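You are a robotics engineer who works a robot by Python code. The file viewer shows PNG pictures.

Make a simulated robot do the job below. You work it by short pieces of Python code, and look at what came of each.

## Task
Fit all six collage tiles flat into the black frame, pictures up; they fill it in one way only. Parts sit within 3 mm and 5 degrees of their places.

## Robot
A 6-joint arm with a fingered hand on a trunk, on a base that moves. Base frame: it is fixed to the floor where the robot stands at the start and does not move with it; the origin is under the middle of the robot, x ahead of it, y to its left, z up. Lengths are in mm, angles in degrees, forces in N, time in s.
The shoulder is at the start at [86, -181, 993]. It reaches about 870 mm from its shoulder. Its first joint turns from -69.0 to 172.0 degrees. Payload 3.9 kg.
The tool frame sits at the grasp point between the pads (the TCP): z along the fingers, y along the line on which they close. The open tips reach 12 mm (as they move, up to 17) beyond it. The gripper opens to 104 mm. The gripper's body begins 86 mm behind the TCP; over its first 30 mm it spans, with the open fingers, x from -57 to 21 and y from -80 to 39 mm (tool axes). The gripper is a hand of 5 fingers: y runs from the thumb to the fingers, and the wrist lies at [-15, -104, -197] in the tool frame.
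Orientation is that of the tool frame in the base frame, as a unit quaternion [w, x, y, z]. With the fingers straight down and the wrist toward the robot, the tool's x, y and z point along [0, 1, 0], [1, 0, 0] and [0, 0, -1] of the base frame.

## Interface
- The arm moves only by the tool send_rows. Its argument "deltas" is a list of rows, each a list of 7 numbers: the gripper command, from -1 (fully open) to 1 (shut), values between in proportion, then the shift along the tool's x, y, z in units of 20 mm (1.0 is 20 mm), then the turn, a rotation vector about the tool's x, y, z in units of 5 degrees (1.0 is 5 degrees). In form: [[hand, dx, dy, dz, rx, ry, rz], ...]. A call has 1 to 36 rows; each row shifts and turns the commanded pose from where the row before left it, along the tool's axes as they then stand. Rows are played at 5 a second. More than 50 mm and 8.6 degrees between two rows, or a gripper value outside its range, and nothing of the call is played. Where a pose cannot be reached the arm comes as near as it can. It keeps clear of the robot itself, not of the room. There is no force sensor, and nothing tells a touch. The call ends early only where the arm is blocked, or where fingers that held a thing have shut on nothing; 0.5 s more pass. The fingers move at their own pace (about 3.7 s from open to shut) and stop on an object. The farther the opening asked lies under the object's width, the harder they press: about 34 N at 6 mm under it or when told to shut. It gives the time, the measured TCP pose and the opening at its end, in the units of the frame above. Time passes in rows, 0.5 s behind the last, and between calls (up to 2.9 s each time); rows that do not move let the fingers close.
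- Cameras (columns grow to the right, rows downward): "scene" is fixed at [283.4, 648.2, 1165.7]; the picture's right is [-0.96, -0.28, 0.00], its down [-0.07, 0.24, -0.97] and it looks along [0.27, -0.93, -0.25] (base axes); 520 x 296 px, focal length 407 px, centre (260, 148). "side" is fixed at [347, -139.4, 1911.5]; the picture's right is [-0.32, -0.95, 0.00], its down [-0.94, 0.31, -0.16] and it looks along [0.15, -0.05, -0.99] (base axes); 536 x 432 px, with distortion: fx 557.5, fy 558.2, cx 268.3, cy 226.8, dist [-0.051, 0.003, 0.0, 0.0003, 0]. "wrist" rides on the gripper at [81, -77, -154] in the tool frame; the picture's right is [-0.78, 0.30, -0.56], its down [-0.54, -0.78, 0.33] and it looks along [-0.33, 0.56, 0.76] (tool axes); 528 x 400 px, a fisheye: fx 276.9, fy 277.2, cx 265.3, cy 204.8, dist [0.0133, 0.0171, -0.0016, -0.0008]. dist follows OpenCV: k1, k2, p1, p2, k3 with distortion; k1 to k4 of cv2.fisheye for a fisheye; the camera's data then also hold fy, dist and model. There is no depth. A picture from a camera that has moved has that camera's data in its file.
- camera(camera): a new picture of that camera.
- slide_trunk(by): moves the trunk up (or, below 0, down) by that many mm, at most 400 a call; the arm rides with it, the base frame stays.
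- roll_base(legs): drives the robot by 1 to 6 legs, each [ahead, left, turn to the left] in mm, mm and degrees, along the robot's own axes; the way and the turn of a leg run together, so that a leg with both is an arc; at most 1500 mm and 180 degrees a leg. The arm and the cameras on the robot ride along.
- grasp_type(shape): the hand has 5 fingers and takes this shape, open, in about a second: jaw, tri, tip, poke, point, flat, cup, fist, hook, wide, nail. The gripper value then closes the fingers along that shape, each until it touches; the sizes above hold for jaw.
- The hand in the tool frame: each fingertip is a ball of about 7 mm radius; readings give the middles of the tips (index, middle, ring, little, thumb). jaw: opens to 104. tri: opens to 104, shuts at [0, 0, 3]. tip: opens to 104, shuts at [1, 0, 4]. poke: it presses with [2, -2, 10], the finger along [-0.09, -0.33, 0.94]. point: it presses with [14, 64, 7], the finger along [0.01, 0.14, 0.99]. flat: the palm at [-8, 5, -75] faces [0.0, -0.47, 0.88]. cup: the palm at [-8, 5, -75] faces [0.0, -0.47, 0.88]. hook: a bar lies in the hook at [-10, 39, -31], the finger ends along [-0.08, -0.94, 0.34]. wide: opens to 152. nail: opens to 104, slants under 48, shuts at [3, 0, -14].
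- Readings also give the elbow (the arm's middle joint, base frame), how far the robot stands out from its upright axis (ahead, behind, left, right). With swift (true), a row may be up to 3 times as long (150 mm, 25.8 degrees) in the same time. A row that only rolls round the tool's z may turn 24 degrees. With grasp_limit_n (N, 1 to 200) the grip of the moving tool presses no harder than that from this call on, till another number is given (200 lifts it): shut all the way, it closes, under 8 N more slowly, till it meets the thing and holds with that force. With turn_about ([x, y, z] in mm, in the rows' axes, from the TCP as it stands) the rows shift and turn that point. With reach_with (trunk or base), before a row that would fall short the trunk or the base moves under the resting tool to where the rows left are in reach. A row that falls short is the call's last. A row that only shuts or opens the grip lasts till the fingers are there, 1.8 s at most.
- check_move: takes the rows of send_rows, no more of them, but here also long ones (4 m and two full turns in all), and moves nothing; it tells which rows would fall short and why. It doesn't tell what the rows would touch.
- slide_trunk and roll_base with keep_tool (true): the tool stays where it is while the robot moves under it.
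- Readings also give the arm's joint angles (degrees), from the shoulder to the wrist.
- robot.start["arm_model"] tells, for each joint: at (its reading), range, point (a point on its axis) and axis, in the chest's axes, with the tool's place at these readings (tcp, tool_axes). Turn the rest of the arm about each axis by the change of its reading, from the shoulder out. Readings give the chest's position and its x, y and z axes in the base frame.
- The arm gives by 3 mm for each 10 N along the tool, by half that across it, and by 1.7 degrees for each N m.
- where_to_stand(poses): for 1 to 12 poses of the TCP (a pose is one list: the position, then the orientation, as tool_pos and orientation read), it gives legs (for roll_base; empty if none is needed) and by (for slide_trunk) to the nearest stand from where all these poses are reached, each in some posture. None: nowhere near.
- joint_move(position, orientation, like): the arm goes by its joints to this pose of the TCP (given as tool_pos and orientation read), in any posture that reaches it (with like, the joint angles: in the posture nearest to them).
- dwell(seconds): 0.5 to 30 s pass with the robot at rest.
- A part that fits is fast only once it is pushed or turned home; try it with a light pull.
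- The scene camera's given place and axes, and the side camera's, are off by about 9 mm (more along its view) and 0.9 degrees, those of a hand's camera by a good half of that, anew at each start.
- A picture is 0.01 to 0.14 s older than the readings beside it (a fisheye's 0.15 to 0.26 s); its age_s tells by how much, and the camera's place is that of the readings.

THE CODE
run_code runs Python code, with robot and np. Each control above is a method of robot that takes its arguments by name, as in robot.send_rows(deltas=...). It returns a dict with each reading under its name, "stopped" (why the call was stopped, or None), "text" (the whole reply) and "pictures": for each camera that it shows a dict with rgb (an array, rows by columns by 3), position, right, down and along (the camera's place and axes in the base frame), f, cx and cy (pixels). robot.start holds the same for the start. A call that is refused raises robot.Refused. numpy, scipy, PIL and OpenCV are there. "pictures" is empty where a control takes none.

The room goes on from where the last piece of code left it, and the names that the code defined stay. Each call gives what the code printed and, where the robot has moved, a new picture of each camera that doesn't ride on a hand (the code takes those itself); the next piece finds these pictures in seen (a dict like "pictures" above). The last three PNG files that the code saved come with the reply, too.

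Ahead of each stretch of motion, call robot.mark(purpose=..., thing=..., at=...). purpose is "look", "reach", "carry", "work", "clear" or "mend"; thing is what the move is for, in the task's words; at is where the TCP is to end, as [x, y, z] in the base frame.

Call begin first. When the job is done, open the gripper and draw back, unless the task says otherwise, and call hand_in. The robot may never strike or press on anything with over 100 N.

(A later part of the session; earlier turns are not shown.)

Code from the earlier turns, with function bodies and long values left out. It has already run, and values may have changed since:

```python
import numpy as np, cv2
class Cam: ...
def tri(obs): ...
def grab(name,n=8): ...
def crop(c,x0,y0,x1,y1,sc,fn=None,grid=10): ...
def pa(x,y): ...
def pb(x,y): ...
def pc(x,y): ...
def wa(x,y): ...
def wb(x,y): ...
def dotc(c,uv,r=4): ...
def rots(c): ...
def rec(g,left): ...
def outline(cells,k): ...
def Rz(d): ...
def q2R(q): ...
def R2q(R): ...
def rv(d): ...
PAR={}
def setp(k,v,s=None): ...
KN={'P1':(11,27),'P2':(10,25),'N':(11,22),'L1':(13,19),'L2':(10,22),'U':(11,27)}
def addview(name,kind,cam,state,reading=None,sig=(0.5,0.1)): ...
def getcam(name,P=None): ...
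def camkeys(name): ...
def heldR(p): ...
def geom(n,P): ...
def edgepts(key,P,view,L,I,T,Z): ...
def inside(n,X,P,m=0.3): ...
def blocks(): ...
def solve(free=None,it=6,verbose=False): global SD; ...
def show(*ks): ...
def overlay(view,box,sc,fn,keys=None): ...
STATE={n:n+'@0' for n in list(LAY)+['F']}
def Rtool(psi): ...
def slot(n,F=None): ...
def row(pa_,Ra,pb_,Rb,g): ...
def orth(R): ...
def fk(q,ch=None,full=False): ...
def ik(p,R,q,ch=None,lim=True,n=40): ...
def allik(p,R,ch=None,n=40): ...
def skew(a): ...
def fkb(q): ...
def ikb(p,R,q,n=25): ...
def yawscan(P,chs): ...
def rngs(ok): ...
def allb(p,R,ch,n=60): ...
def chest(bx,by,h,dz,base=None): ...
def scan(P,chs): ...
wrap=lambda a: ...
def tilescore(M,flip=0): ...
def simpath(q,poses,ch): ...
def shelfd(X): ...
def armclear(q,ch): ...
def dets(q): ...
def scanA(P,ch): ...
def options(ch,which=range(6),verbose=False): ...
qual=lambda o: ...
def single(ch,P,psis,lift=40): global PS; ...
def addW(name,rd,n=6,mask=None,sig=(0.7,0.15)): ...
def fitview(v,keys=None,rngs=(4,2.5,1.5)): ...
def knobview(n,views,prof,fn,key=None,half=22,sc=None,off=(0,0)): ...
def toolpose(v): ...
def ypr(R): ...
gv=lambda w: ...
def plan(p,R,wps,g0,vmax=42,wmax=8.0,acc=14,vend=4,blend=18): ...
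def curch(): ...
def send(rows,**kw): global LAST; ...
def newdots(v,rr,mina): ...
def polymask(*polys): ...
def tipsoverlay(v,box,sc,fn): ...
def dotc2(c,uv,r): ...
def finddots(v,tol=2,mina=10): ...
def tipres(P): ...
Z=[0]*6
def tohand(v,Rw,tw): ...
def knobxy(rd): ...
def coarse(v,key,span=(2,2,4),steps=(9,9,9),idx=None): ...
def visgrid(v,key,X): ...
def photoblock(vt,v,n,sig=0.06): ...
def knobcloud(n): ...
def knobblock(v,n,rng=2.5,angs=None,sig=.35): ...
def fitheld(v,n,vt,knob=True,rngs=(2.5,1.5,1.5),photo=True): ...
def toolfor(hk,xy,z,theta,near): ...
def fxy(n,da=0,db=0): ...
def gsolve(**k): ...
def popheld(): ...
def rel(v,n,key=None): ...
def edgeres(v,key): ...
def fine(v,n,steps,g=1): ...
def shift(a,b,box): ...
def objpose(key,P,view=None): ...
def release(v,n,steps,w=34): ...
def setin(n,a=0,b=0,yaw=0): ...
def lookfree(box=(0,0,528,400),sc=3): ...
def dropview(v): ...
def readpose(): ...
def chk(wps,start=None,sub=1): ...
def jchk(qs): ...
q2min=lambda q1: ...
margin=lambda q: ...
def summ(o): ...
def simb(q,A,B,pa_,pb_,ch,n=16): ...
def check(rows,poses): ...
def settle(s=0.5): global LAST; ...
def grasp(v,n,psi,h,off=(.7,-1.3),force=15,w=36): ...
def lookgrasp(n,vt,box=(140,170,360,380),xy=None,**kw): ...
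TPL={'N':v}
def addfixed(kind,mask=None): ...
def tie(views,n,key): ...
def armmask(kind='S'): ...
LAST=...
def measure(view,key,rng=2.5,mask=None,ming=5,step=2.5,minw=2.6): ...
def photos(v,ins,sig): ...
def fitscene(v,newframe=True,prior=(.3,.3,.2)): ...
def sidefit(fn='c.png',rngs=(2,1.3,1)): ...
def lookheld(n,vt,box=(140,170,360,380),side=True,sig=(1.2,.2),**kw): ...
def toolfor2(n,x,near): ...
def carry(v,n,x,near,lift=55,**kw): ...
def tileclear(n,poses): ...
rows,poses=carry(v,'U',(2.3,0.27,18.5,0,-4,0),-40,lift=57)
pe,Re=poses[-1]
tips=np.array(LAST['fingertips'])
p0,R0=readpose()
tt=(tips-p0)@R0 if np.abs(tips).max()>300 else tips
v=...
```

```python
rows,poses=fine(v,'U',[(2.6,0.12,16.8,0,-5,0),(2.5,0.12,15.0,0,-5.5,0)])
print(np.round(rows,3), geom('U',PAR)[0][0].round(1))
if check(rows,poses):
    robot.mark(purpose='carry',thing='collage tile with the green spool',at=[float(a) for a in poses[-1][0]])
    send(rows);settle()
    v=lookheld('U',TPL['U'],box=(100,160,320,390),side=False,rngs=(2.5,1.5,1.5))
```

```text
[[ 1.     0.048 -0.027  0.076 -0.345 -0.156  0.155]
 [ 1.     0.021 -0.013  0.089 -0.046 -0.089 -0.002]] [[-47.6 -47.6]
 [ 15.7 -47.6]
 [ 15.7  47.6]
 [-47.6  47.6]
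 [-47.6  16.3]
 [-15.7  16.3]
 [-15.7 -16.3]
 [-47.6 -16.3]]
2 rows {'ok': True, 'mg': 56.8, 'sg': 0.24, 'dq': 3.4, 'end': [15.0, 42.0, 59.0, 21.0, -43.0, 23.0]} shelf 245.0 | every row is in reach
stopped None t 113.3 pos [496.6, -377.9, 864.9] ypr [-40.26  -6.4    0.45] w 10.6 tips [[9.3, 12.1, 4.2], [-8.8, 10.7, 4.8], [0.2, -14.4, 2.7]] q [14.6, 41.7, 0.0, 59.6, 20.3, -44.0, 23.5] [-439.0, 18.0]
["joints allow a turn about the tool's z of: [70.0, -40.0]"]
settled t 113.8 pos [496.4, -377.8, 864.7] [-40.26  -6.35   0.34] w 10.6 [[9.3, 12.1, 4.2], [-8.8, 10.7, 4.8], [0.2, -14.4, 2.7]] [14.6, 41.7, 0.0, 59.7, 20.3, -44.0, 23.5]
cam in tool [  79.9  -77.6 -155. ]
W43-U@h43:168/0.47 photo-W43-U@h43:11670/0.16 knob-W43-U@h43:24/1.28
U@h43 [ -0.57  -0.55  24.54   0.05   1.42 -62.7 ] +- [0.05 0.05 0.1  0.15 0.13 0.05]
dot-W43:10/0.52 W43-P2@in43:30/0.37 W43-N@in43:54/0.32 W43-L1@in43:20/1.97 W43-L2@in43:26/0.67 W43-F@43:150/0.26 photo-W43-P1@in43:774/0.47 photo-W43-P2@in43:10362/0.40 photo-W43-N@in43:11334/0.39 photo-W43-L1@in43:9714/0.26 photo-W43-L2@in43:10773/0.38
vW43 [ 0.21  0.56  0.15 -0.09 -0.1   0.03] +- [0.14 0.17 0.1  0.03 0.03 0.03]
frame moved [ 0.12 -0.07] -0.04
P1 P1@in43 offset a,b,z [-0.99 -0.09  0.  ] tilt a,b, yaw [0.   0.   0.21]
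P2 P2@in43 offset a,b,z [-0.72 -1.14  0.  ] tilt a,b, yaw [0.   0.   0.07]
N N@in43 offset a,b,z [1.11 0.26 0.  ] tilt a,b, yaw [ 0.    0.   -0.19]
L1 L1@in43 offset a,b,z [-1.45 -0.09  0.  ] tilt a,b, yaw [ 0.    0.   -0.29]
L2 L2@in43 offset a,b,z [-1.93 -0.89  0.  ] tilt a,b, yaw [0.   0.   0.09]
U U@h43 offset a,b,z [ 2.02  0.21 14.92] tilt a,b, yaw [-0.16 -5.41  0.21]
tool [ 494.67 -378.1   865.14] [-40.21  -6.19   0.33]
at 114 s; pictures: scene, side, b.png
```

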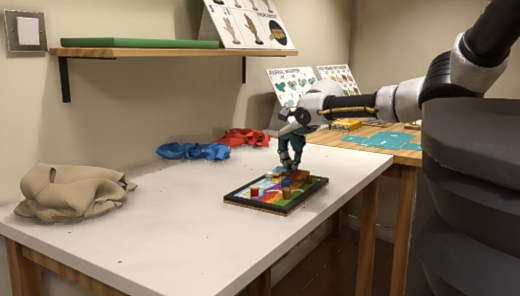

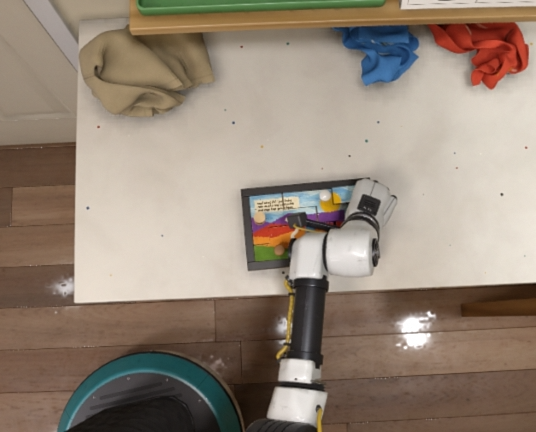

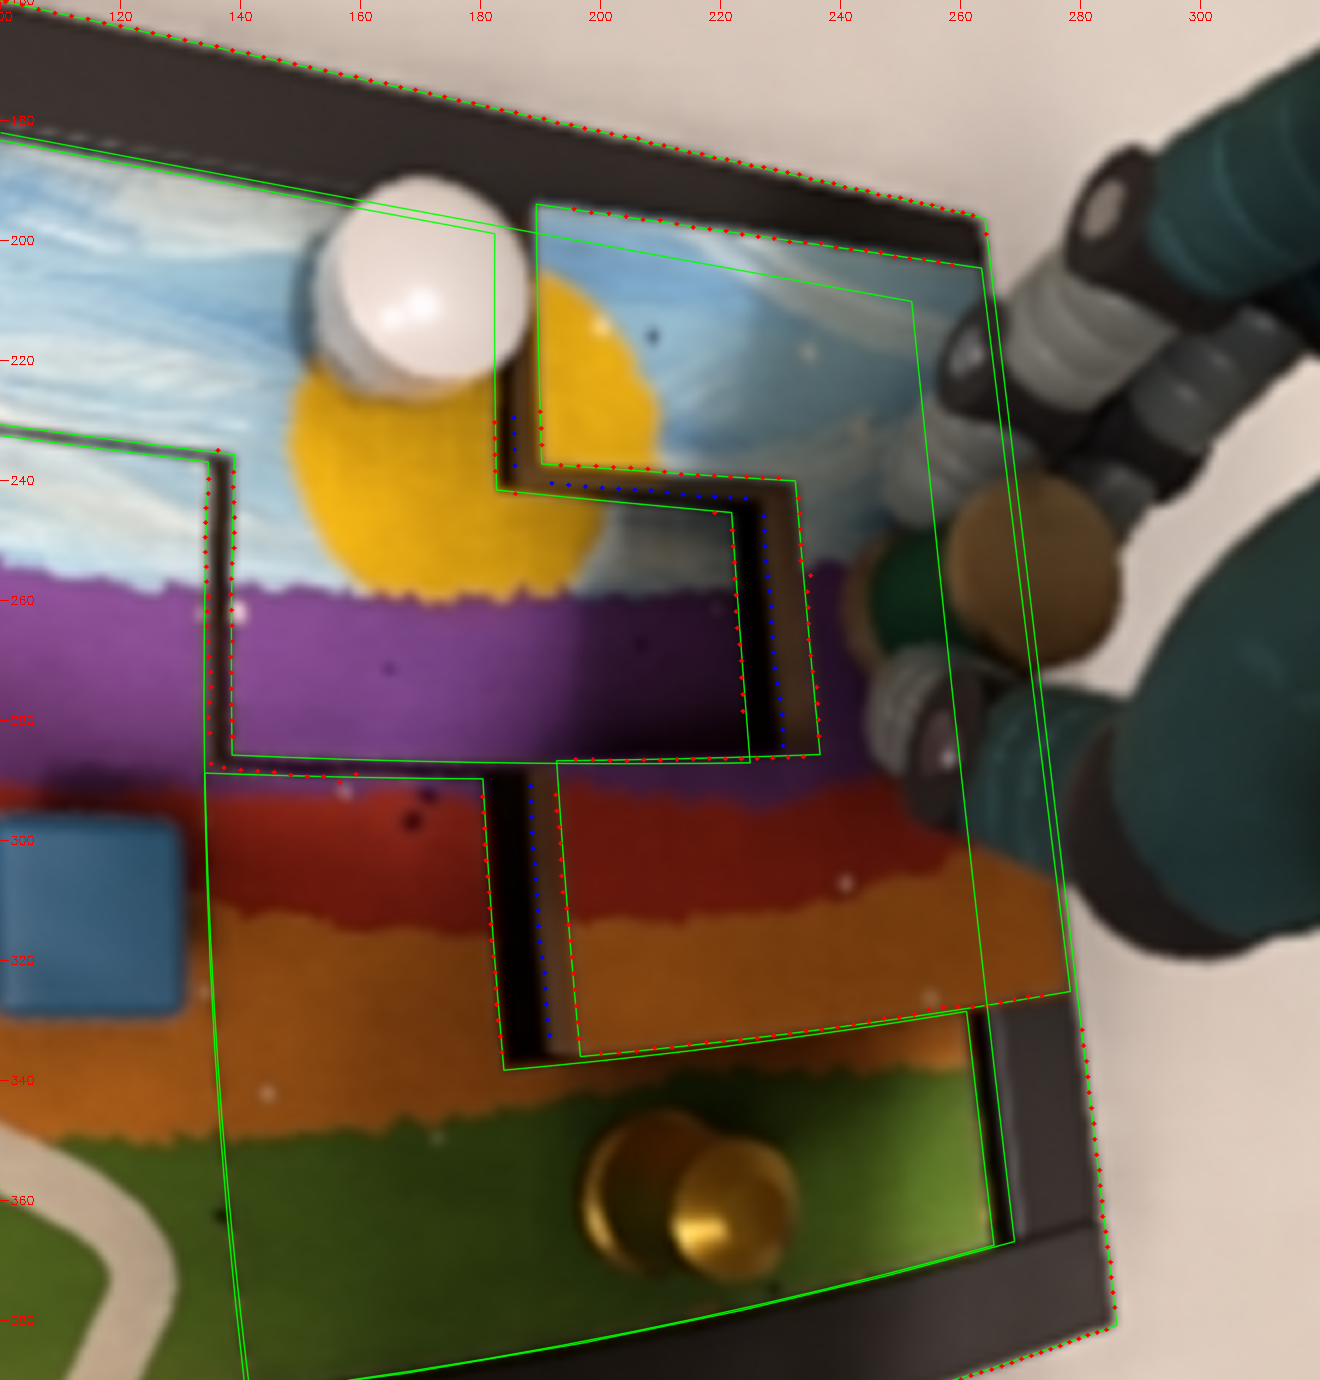

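```python
rows,poses=fine(v,'U',[(2.0,0.2,12.6,-0.1,-5.4,0.1),(1.9,0.2,10.6,-0.1,-5.4,0.05),(0.6,0.2,10.4,-0.1,-5.4,0.05),(-0.7,0.2,10.3,-0.1,-5.4,0.05)])
if check(rows,poses):
    robot.mark(purpose='carry',thing='collage tile with the green spool',at=[float(a) for a in poses[-1][0]])
    send(rows);settle()
    v=lookheld('U',TPL['U'],box=(100,160,320,390),side=False,rngs=(2.5,1.5,1.5))
```

```text
4 rows {'ok': True, 'mg': 55.6, 'sg': 0.25, 'dq': 1.1, 'end': [15.0, 41.0, 58.0, 20.0, -43.0, 23.0]} shelf 251.0 | every row is in reach
stopped None t 114.9 pos [495.3, -375.7, 860.8] ypr [-40.26  -6.35   0.34] w 10.6 tips [[9.3, 12.1, 4.2], [-8.8, 10.7, 4.8], [0.2, -14.4, 2.7]] q [14.3, 41.3, 0.0, 59.6, 19.7, -43.7, 23.9] [-439.0, 18.0]
["joints allow a turn about the tool's z of: [70.0, -40.0]"]
settled t 115.4 pos [495.4, -375.6, 860.7] [-40.26  -6.35   0.34] w 10.6 [[9.3, 12.1, 4.2], [-8.8, 10.7, 4.8], [0.2, -14.4, 2.7]] [14.3, 41.3, 0.0, 59.6, 19.7, -43.7, 23.9]
cam in tool [  81.2  -78.3 -154.2]
W44-U@h44:118/0.65 photo-W44-U@h44:11244/0.16 knob-W44-U@h44:24/1.25
U@h44 [ -0.64  -0.54  24.45  -0.22   1.34 -62.98] +- [0.07 0.06 0.1  0.18 0.14 0.05]
dot-W44:8/1.41 W44-P2@in44:32/0.55 W44-N@in44:18/0.37 W44-F@44:153/0.26 photo-W44-P1@in44:1098/0.52 photo-W44-P2@in44:10713/0.40 photo-W44-N@in44:11334/0.39 photo-W44-L1@in44:9699/0.26 photo-W44-L2@in44:10662/0.42
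vW44 [ 0.92 -0.32  0.09  0.03 -0.32  0.01] +- [0.14 0.18 0.1  0.04 0.03 0.03]
frame moved [-0.17  0.02] -0.01
P1 P1@in44 offset a,b,z [-0.71  0.04  0.  ] tilt a,b, yaw [0.   0.   0.09]
P2 P2@in44 offset a,b,z [-0.55 -1.12  0.  ] tilt a,b, yaw [0.   0.   0.04]
N N@in44 offset a,b,z [0.08 0.16 0.  ] tilt a,b, yaw [ 0.    0.   -0.17]
L1 L1@in44 offset a,b,z [-1.31 -0.04  0.  ] tilt a,b, yaw [ 0.    0.   -0.24]
L2 L2@in44 offset a,b,z [-1.81 -0.87  0.  ] tilt a,b, yaw [0.   0.   0.01]
U U@h44 offset a,b,z [-0.8  -0.64 10.67] tilt a,b, yaw [-0.24 -5.63 -0.05]
tool [ 494.55 -374.97  860.8 ] [-40.2   -6.13   0.35]
at 115 s; pictures: scene, side, b.png
```

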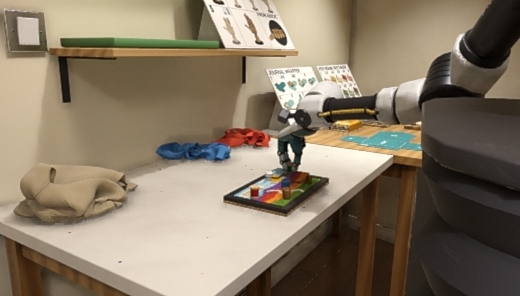

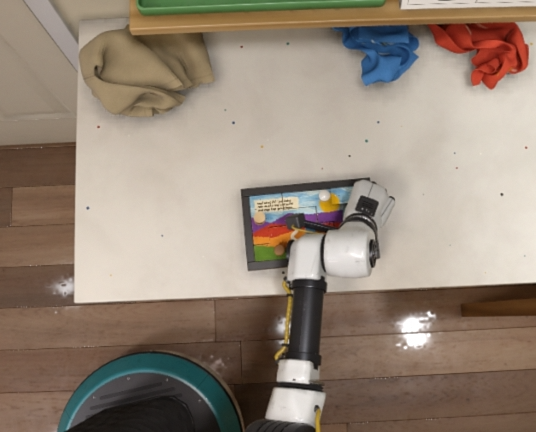

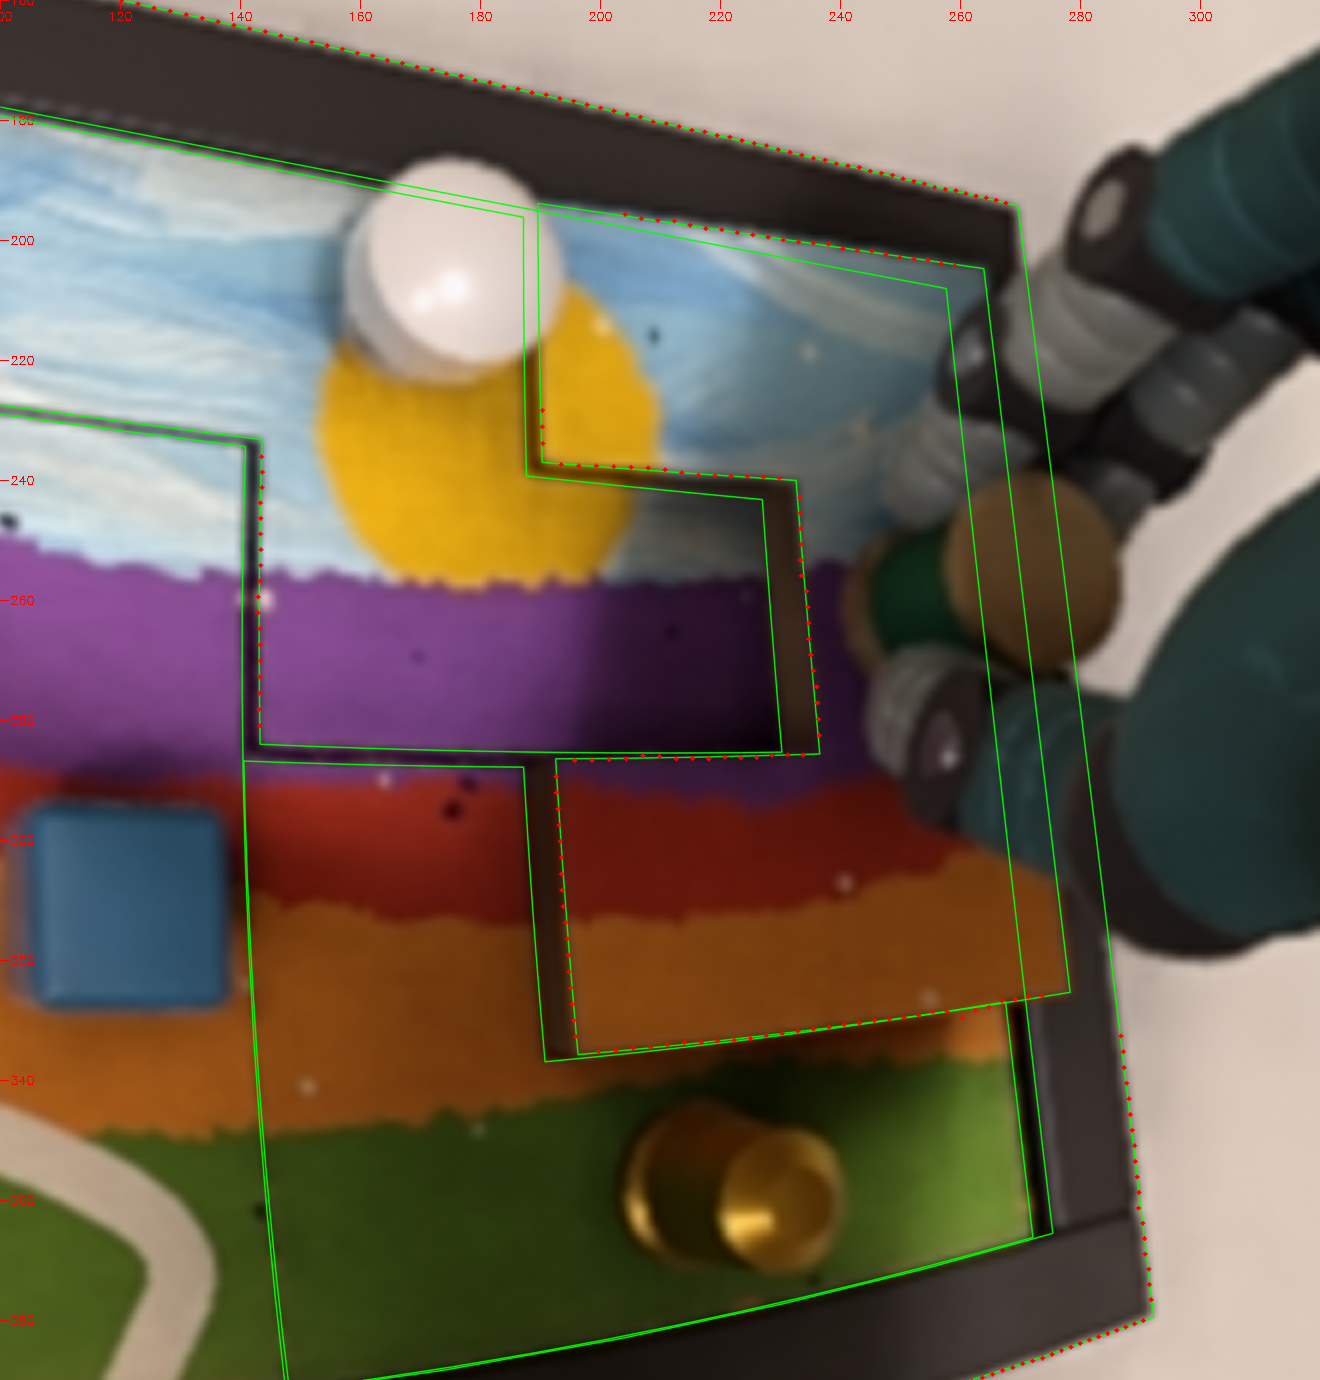

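```python
rows,poses=fine(v,'U',[(-0.3,-0.2,8.6,-0.1,-4.6,0),(-0.2,-0.1,5.8,0,-3.2,0),(-0.2,-0.1,3.0,0,-1.6,0),(-0.2,-0.1,0.8,0,-0.3,0)])
if check(rows,poses):
    robot.mark(purpose='carry',thing='collage tile with the green spool',at=[float(a) for a in poses[-1][0]])
    send(rows);settle()
    v=lookheld('U',TPL['U'],box=(100,160,320,390),side=False,rngs=(2.5,1.5,1.5))
```

```text
4 rows {'ok': True, 'mg': 51.1, 'sg': 0.21, 'dq': 2.8, 'end': [18.0, 42.0, 53.0, 30.0, -42.0, 16.0]} shelf 252.0 | every row is in reach
stopped None t 116.9 pos [495.4, -378.9, 850.8] ypr [-40.2   -1.37  -1.14] w 10.6 tips [[8.5, 11.0, 3.6], [-8.8, 10.7, 4.8], [0.2, -14.4, 2.7]] q [17.3, 42.0, 0.0, 54.5, 28.7, -42.4, 17.9] [-439.0, 18.0]
["joints allow a turn about the tool's z of: [60.0, -30.0]"]
settled t 117.4 pos [494.5, -378.2, 850.9] [-40.2   -1.37  -1.14] w 10.6 [[8.5, 11.0, 3.6], [-8.8, 10.7, 4.8], [0.2, -14.4, 2.7]] [17.0, 42.0, 0.0, 54.7, 28.7, -42.4, 18.1]
cam in tool [  82.3  -77.1 -154. ]
W45-U@h45:17/0.48 photo-W45-U@h45:11400/0.19 knob-W45-U@h45:23/0.84
U@h45 [ -0.58  -0.6   24.45   0.01   1.42 -62.64] +- [0.08 0.07 0.12 0.19 0.18 0.07]
dot-W45:8/0.73 W45-P2@in45:31/0.32 W45-L1@in45:2/0.89 W45-F@45:145/0.22 W45-L2@in45:16/0.95 photo-W45-P1@in45:1083/0.41 photo-W45-P2@in45:10653/0.35 photo-W45-N@in45:11343/0.33 photo-W45-L1@in45:9666/0.28 photo-W45-L2@in45:10935/0.37
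vW45 [ 1.37 -0.11  0.33  0.01 -0.29 -0.12] +- [0.15 0.19 0.12 0.04 0.04 0.04]
frame moved [0.09 0.04] 0.03
P1 P1@in45 offset a,b,z [-0.79  0.06  0.  ] tilt a,b, yaw [0.   0.   0.05]
P2 P2@in45 offset a,b,z [-0.56 -1.07  0.  ] tilt a,b, yaw [0.   0.   0.05]
N N@in45 offset a,b,z [-1.01  0.36  0.  ] tilt a,b, yaw [0.   0.   0.11]
L1 L1@in45 offset a,b,z [-1.3  -0.03  0.  ] tilt a,b, yaw [ 0.    0.   -0.27]
L2 L2@in45 offset a,b,z [-1.82 -0.82  0.  ] tilt a,b, yaw [0.   0.   0.11]
U U@h45 offset a,b,z [-0.31  0.35  0.62] tilt a,b, yaw [ 0.12 -0.21  0.28]
tool [ 494.87 -377.98  850.92] [-40.23  -1.15  -1.14]
at 117 s; pictures: scene, side, b.png
```

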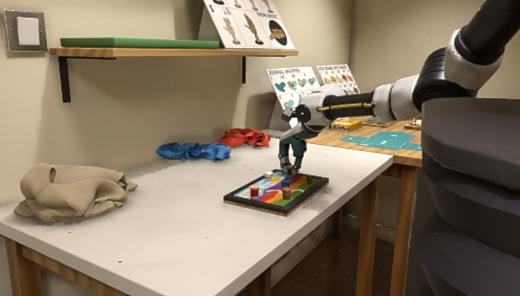

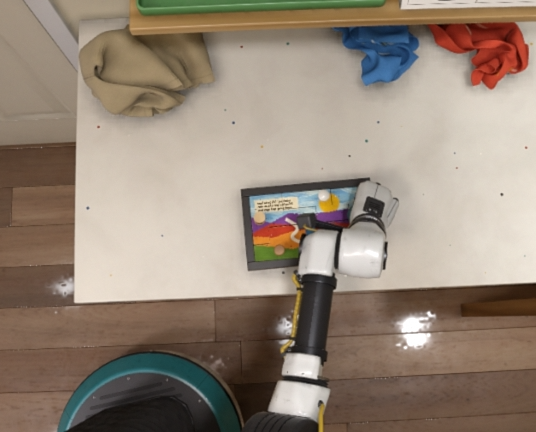

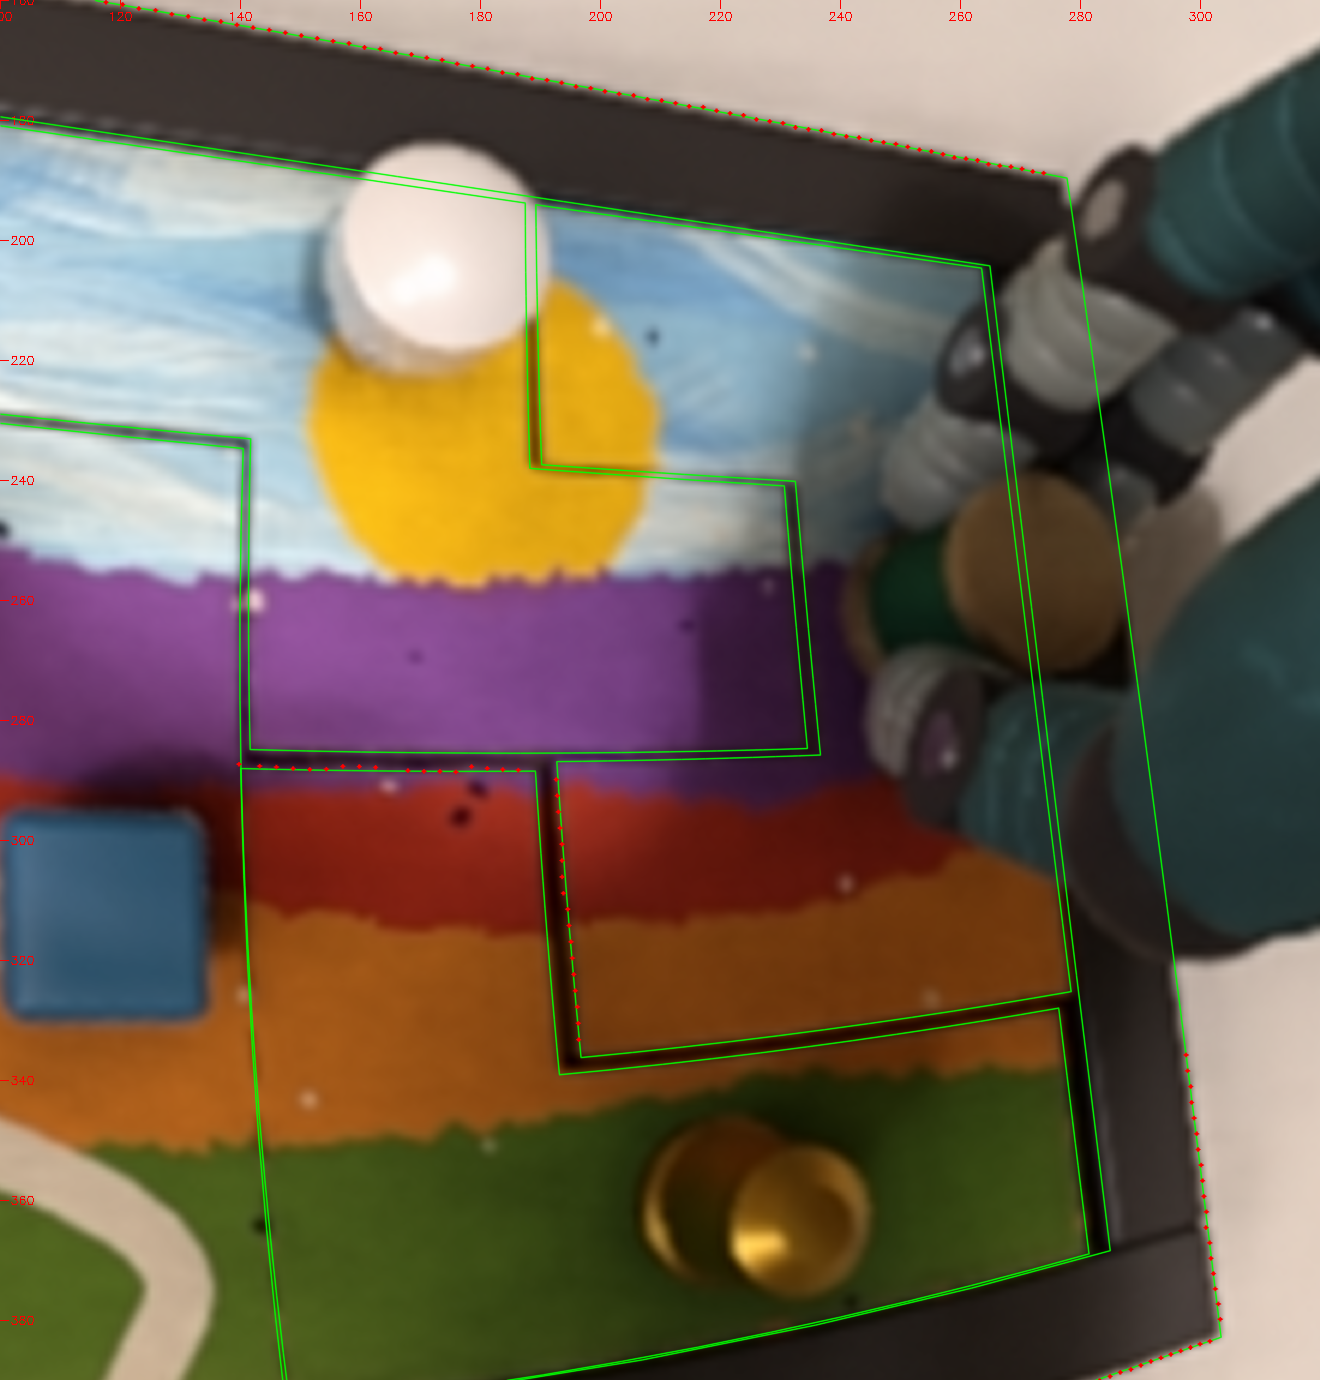

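```python
rowsR,(p,R)=release(v,'U',[(-0.3,0.2,-0.2,0,0,0.2)],w=32)
print(np.round(rowsR,3))
zt=PAR['zt'][0]
rows2,poses2=plan(p,R,[([p[0],p[1],zt+95],-40,36),([395,-320,zt+150],-36,104)],32,vmax=26,acc=8)
print(check(rows2,poses2));print(np.round(rows2,2));print(np.array([a[0] for a in poses2]).round())
```

```text
[[ 1.    -0.007 -0.003  0.041  0.04   0.026  0.017]
 [ 0.385  0.     0.     0.     0.     0.     0.   ]]
10 rows {'ok': False, 'mg': 17.4, 'sg': 0.0, 'dq': 26.8, 'end': [-49.0, 99.0, 111.0, 62.0, -19.0, 62.0]} shelf 233.0 | (row 7: the arm can't take that pose from this posture; short by 5.0 mm and 0.0 degrees; n
False
[[ 0.38 -0.    0.01 -0.38  0.03  0.   -0.01]
 [ 0.36 -0.    0.02 -0.74  0.07  0.   -0.01]
 [ 0.33 -0.    0.01 -1.11  0.1   0.   -0.02]
 [ 0.22 -0.07 -0.4  -1.13  0.08  0.   -0.08]
 [-0.03 -0.18 -1.08 -0.6   0.01  0.   -0.15]
 [-0.29 -0.17 -1.11 -0.54  0.    0.   -0.16]
 [-0.54 -0.16 -1.11 -0.54  0.    0.   -0.16]
 [-0.77 -0.13 -0.99 -0.48  0.    0.   -0.14]
 [-0.92 -0.08 -0.67 -0.32  0.    0.   -0.09]
 [-1.   -0.04 -0.34 -0.16  0.    0.   -0.05]]
[[ 495. -378.  850.]
 [ 495. -378.  858.]
 [ 495. -378.  872.]
 [ 495. -378.  895.]
 [ 488. -374.  917.]
 [ 469. -363.  929.]
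 [ 449. -352.  940.]
 [ 430. -340.  951.]
 [ 412. -330.  960.]
 [ 401. -323.  967.]
 [ 395. -320.  970.]]
at 117 s; pictures: scene, side
```

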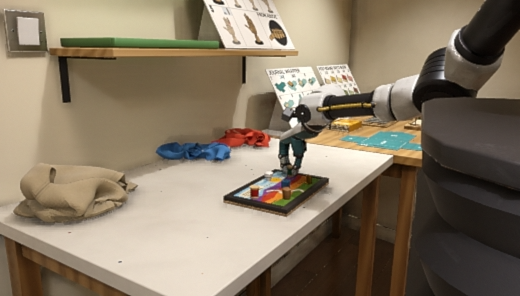

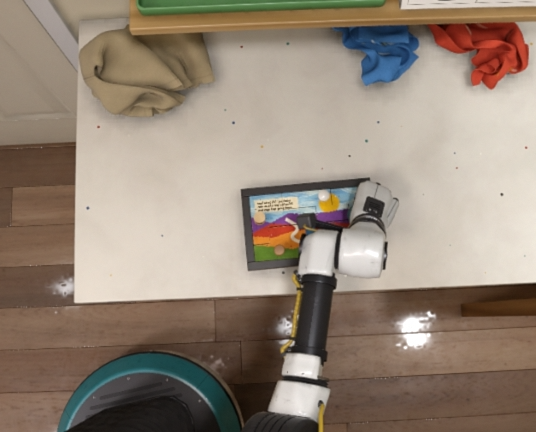

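```python
for e,ps,tl in [([420,-340,zt+140],-60,None),([420,-340,zt+140],-70,None),([400,-370,zt+140],-70,None),([450,-100,zt+140],-30,None),([480,-100,zt+140],-25,None),([450,-120,zt+140],-40,None),([470,-300,zt+150],-45,None),([494,-378,zt+160],-40,None)]:
    r2,p2=plan(p,R,[([p[0],p[1],zt+95],-40,36),(e,ps,104)],32,vmax=30,acc=9)
    print(e,ps,end=' ');check(r2,p2)
```

```text
[420, -340, np.float64(959.808093285192)] -60 8 rows {'ok': True, 'mg': 42.8, 'sg': 0.07, 'dq': 16.0, 'end': [-23.0, 74.0, 97.0, 31.0, -56.0, 81.0]} shelf 232.0 | every row is in reach
[420, -340, np.float64(959.808093285192)] -70 9 rows {'ok': True, 'mg': 44.9, 'sg': 0.14, 'dq': 15.2, 'end': [-12.0, 64.0, 96.0, 26.0, -70.0, 80.0]} shelf 229.0 | every row is in reach
[400, -370, np.float64(959.808093285192)] -70 9 rows {'ok': True, 'mg': 42.2, 'sg': 0.06, 'dq': 15.0, 'end': [-24.0, 75.0, 93.0, 33.0, -59.0, 88.0]} shelf 230.0 | every row is in reach
[450, -100, np.float64(959.808093285192)] -30 14 rows {'ok': True, 'mg': 19.1, 'sg': 0.2, 'dq': 9.7, 'end': [-12.0, 36.0, 125.0, 11.0, -80.0, 44.0]} shelf 231.0 | every row is in reach
[480, -100, np.float64(959.808093285192)] -25 14 rows {'ok': True, 'mg': 23.9, 'sg': 0.21, 'dq': 9.1, 'end': [-5.0, 33.0, 120.0, 13.0, -79.0, 35.0]} shelf 231.0 | every row is in reach
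[450, -120, np.float64(959.808093285192)] -40 14 rows {'ok': True, 'mg': 21.7, 'sg': 0.21, 'dq': 8.8, 'end': [-10.0, 35.0, 122.0, 7.0, -84.0, 51.0]} shelf 232.0 | every row is in reach
[470, -300, np.float64(969.808093285192)] -45 8 rows {'ok': True, 'mg': 46.9, 'sg': 0.18, 'dq': 9.9, 'end': [-7.0, 60.0, 97.0, 30.0, -62.0, 54.0]} shelf 231.0 | every row is in reach
[494, -378, np.float64(979.808093285192)] -40 7 rows {'ok': True, 'mg': 52.7, 'sg': 0.21, 'dq': 5.0, 'end': [12.0, 56.0, 75.0, 38.0, -60.0, 27.0]} shelf 221.0 | every row is in reach
at 117 s; pictures: scene, side
```

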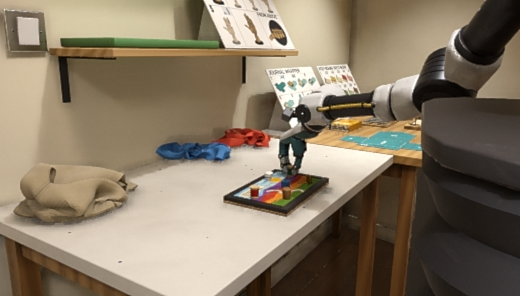

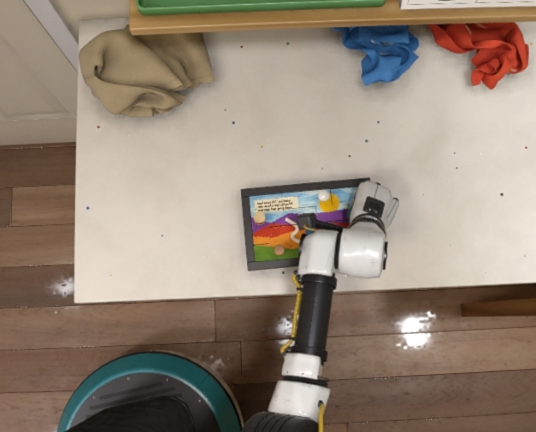

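```python
e=[480,-345,zt+180]
rows2,poses2=plan(p,R,[([p[0],p[1],zt+95],-40,36),(e,-43,104)],32,vmax=26,acc=8)
if check(rows2,poses2):
    robot.mark(purpose='clear',thing='collage tile with the green spool',at=[float(a) for a in e])
    send(rowsR+[[gv(32)]+Z]+rows2);settle(1.0)
    setin('U',-0.3,0.25,0.2)
    v=lookfree()
```

```text
9 rows {'ok': True, 'mg': 52.4, 'sg': 0.17, 'dq': 6.6, 'end': [0.0, 63.0, 89.0, 38.0, -61.0, 44.0]} shelf 228.0 | every row is in reach
stopped None t 121.2 pos [480.1, -344.5, 999.4] ypr [-43.23  -0.27  -0.24] w 98.1 tips [[9.2, 58.8, 3.5], [-9.7, 59.0, 4.3], [-1.0, -60.3, 1.2]] q [-1.5, 64.3, 0.0, 90.7, 38.0, -60.6, 46.1] [-439.0, 18.0]
["joints allow a turn about the tool's z of: [110.0, -80.0]"]
settled t 122.2 pos [479.9, -344.0, 999.4] [-43.23  -0.27  -0.24] w 98.1 [[9.2, 58.8, 3.5], [-9.7, 59.0, 4.3], [-1.0, -60.3, 1.2]] [-1.7, 64.4, 0.0, 90.9, 38.0, -60.6, 46.3]
cam in tool [  80.6  -77.3 -153.7]
dot-W46:20/1.18 W46-F@45:249/0.46
vW46 [-0.18  0.25 -1.13  0.03 -0.06  0.09] +- [0.34 0.21 0.19 0.03 0.06 0.02]
tool [ 478.82 -343.24  999.62] [-43.3   -0.23  -0.28]
at 122 s; pictures: scene, side, a.png
```

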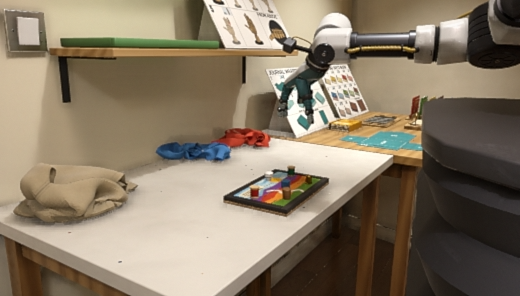

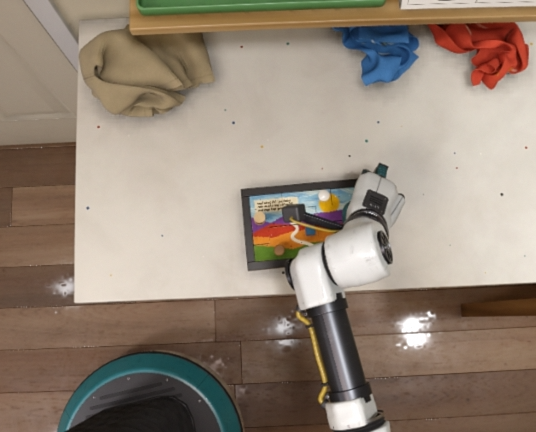

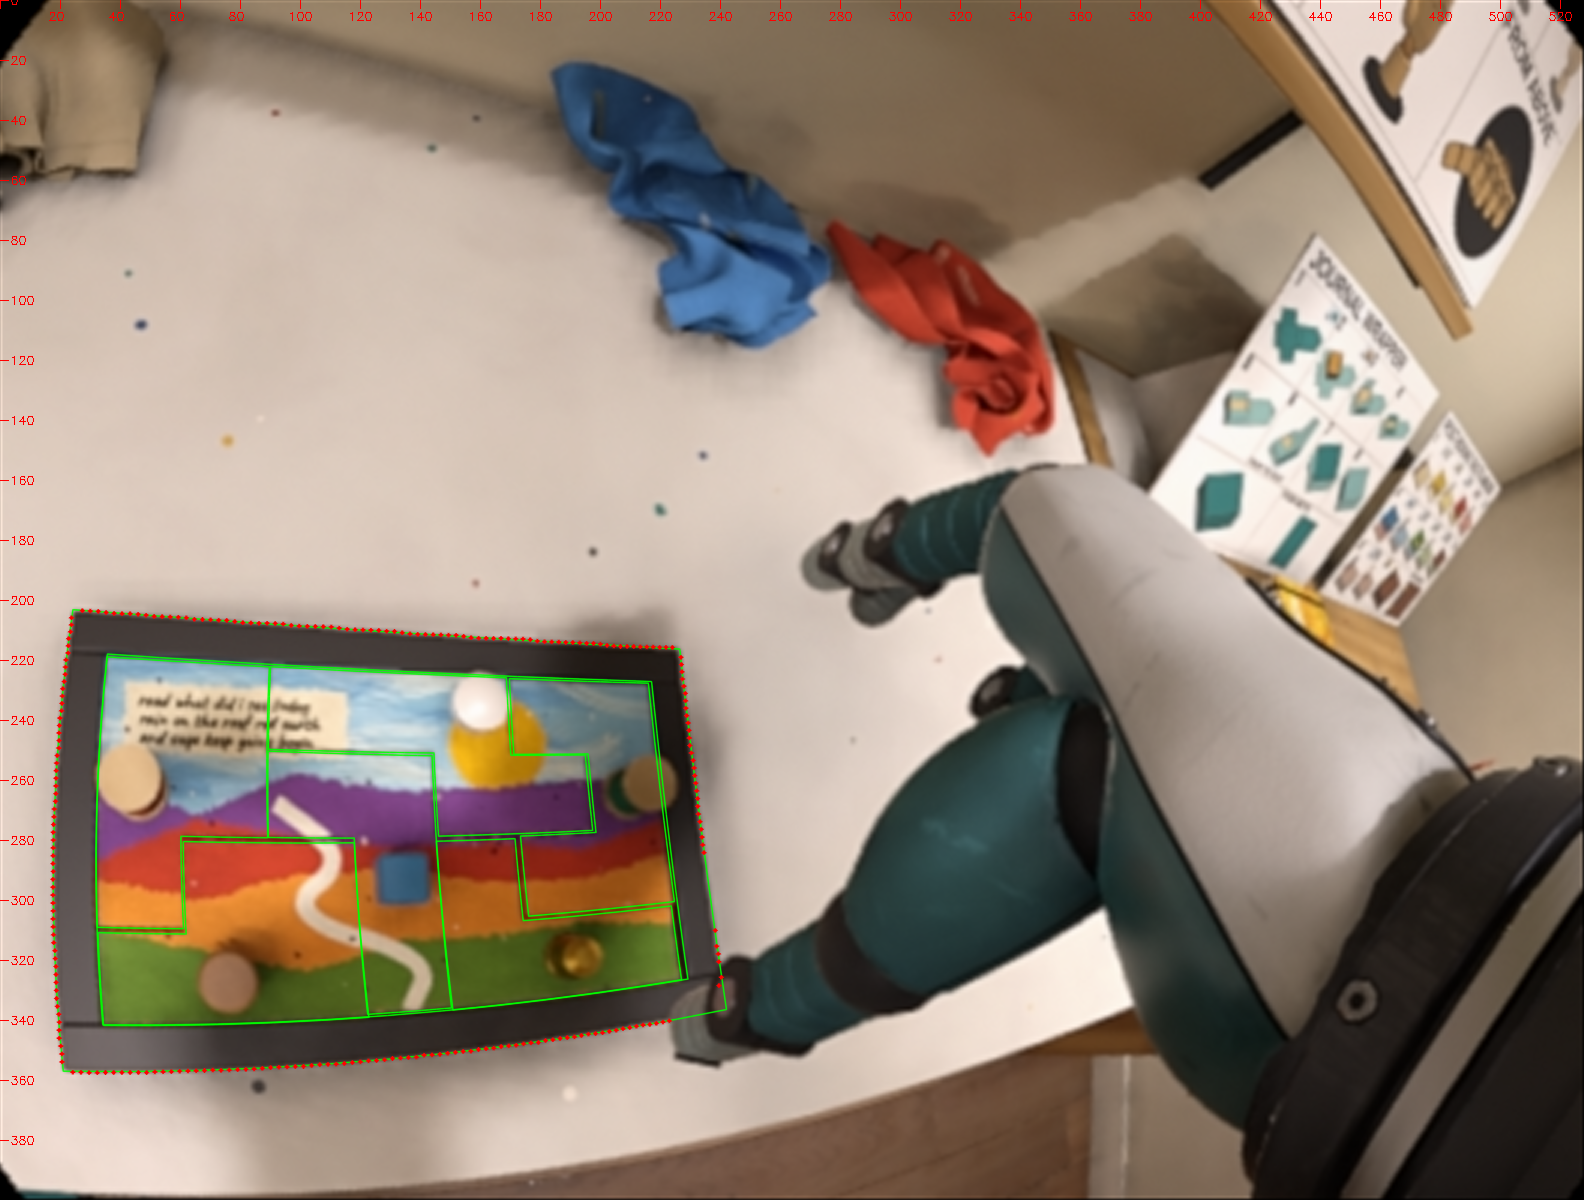

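```python
from PIL import Image
def avg(c,n=4): return np.mean([robot.camera(camera=c)['pictures'][c]['rgb'].astype(float) for _ in range(n)],0).round().astype(np.uint8)
w=avg('wrist');s=avg('scene')
Image.fromarray(w[195:365,10:250]).resize((240*6,170*6),Image.BICUBIC).save('f1.png')
Image.fromarray(s[155:225,215:335]).resize((120*12,70*12),Image.BICUBIC).save('f2.png')
try:
    fitscene(v)
except Exception as ex: print(ex)
```

```text
dot-W46:20/1.75 W46-F@46:250/0.31 photo-W46-P1@in46:8598/0.25 photo-W46-P2@in46:15633/0.23 photo-W46-N@in46:11334/0.24 photo-W46-L1@in46:9708/0.20 photo-W46-L2@in46:11181/0.33 photo-W46-U@in46:14205/0.15
vW46 [-1.38  0.98 -1.97  0.18  0.15  0.01] +- [0.22 0.16 0.13 0.02 0.04 0.02]
frame moved [ 0.09 -0.21] 0.13
P1 P1@in46 offset a,b,z [-0.45  0.31  0.  ] tilt a,b, yaw [0.   0.   0.13]
P2 P2@in46 offset a,b,z [-1.03 -0.5   0.  ] tilt a,b, yaw [ 0.    0.   -0.28]
N N@in46 offset a,b,z [-1.18  0.62  0.  ] tilt a,b, yaw [ 0.    0.   -0.14]
L1 L1@in46 offset a,b,z [-1.56  0.15  0.  ] tilt a,b, yaw [ 0.    0.   -0.44]
L2 L2@in46 offset a,b,z [-2.23 -0.83  0.  ] tilt a,b, yaw [ 0.    0.   -0.13]
U U@in46 offset a,b,z [-0.97 -0.49  0.  ] tilt a,b, yaw [0.   0.   0.01]
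at 122 s; pictures: f1.png, f2.png
```

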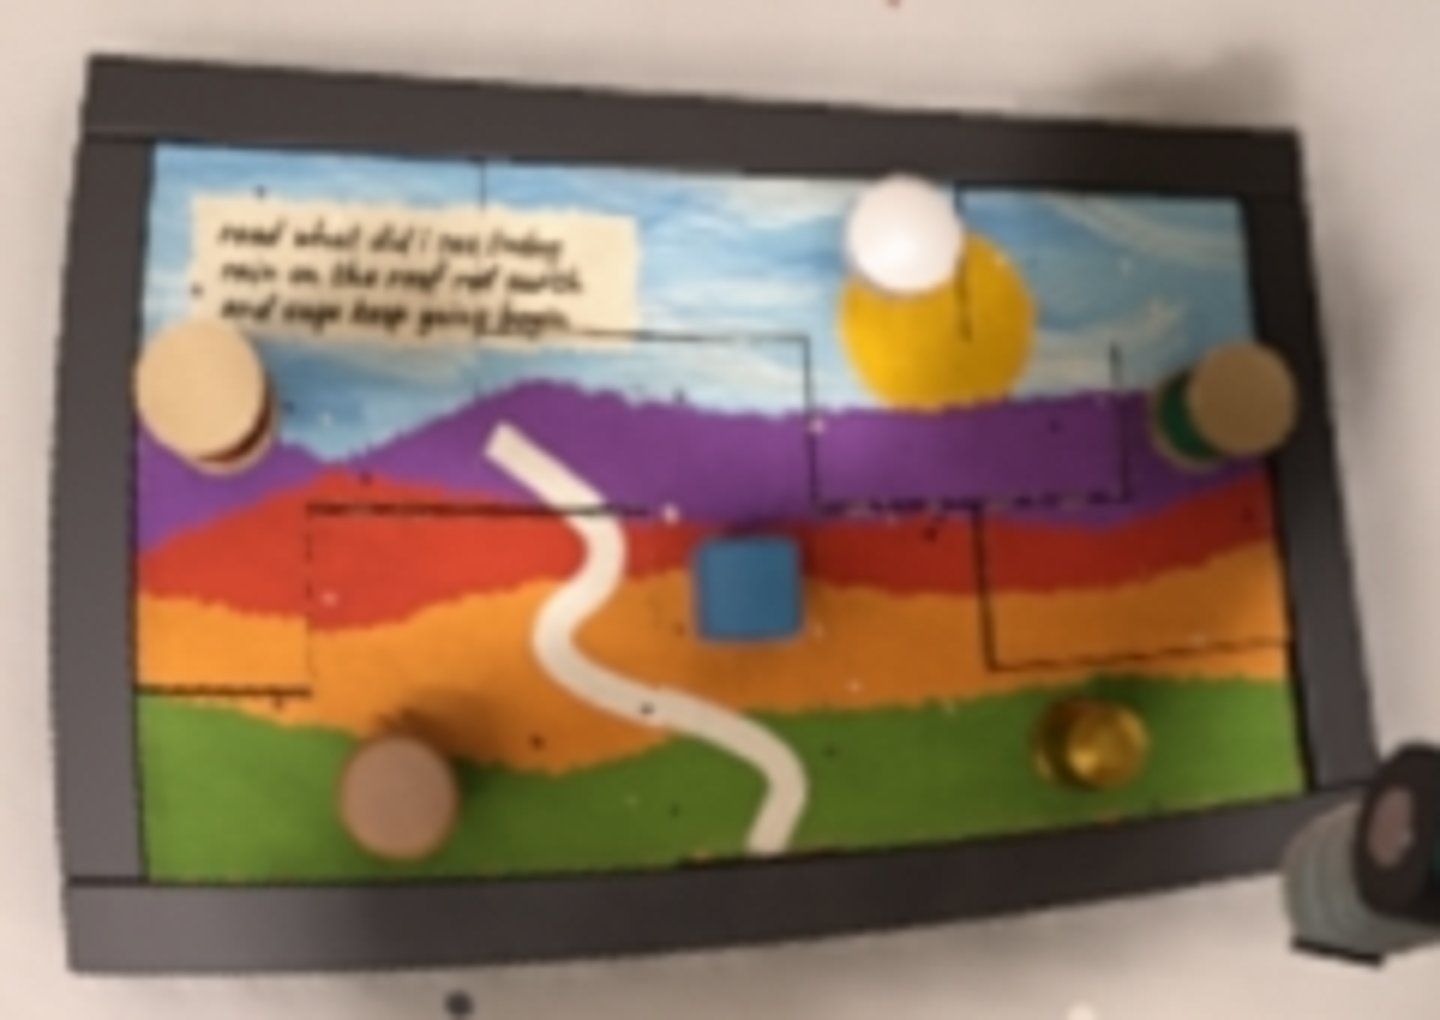

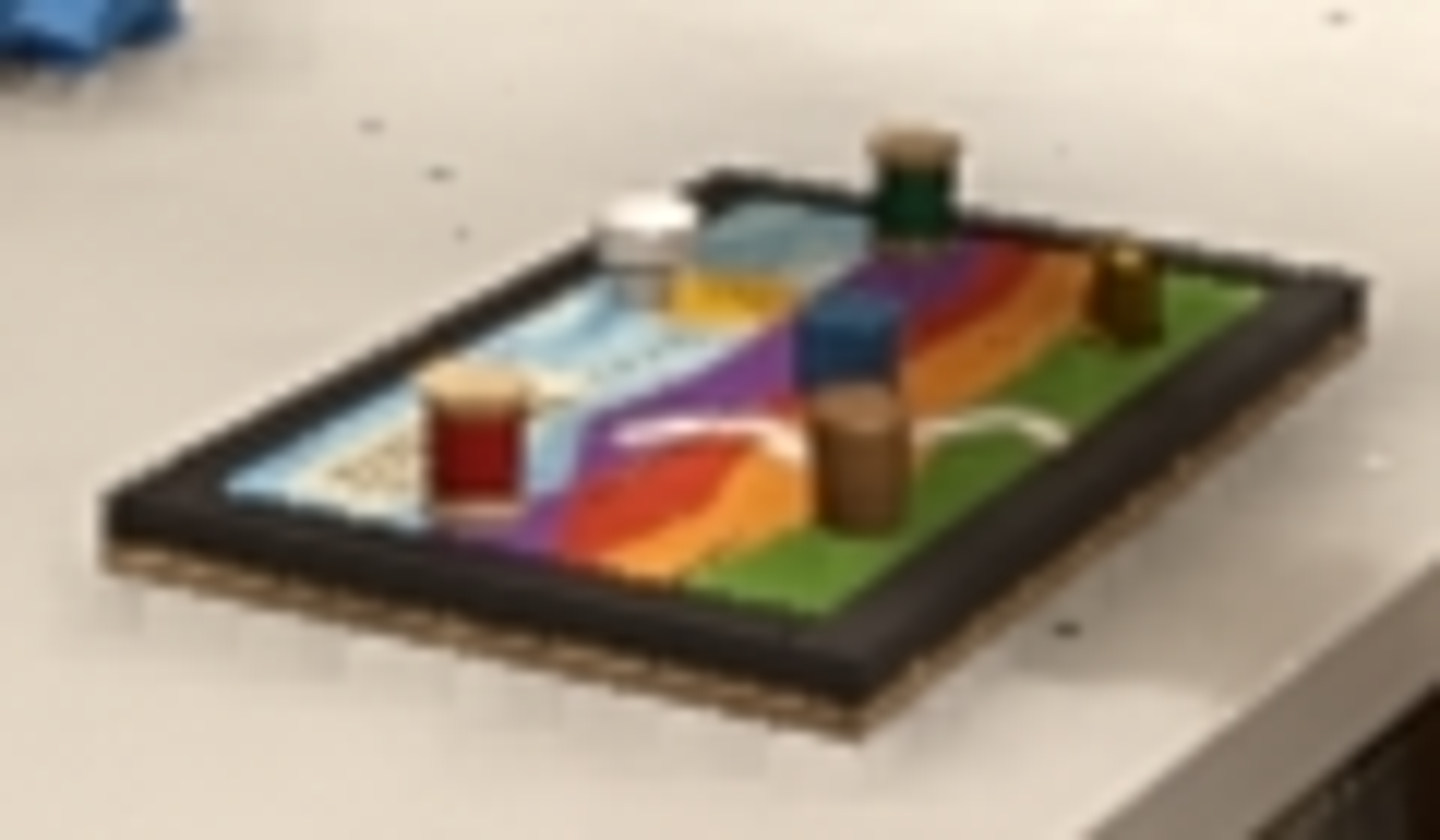

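Request:
hand_in()

```text
Handed in.
```

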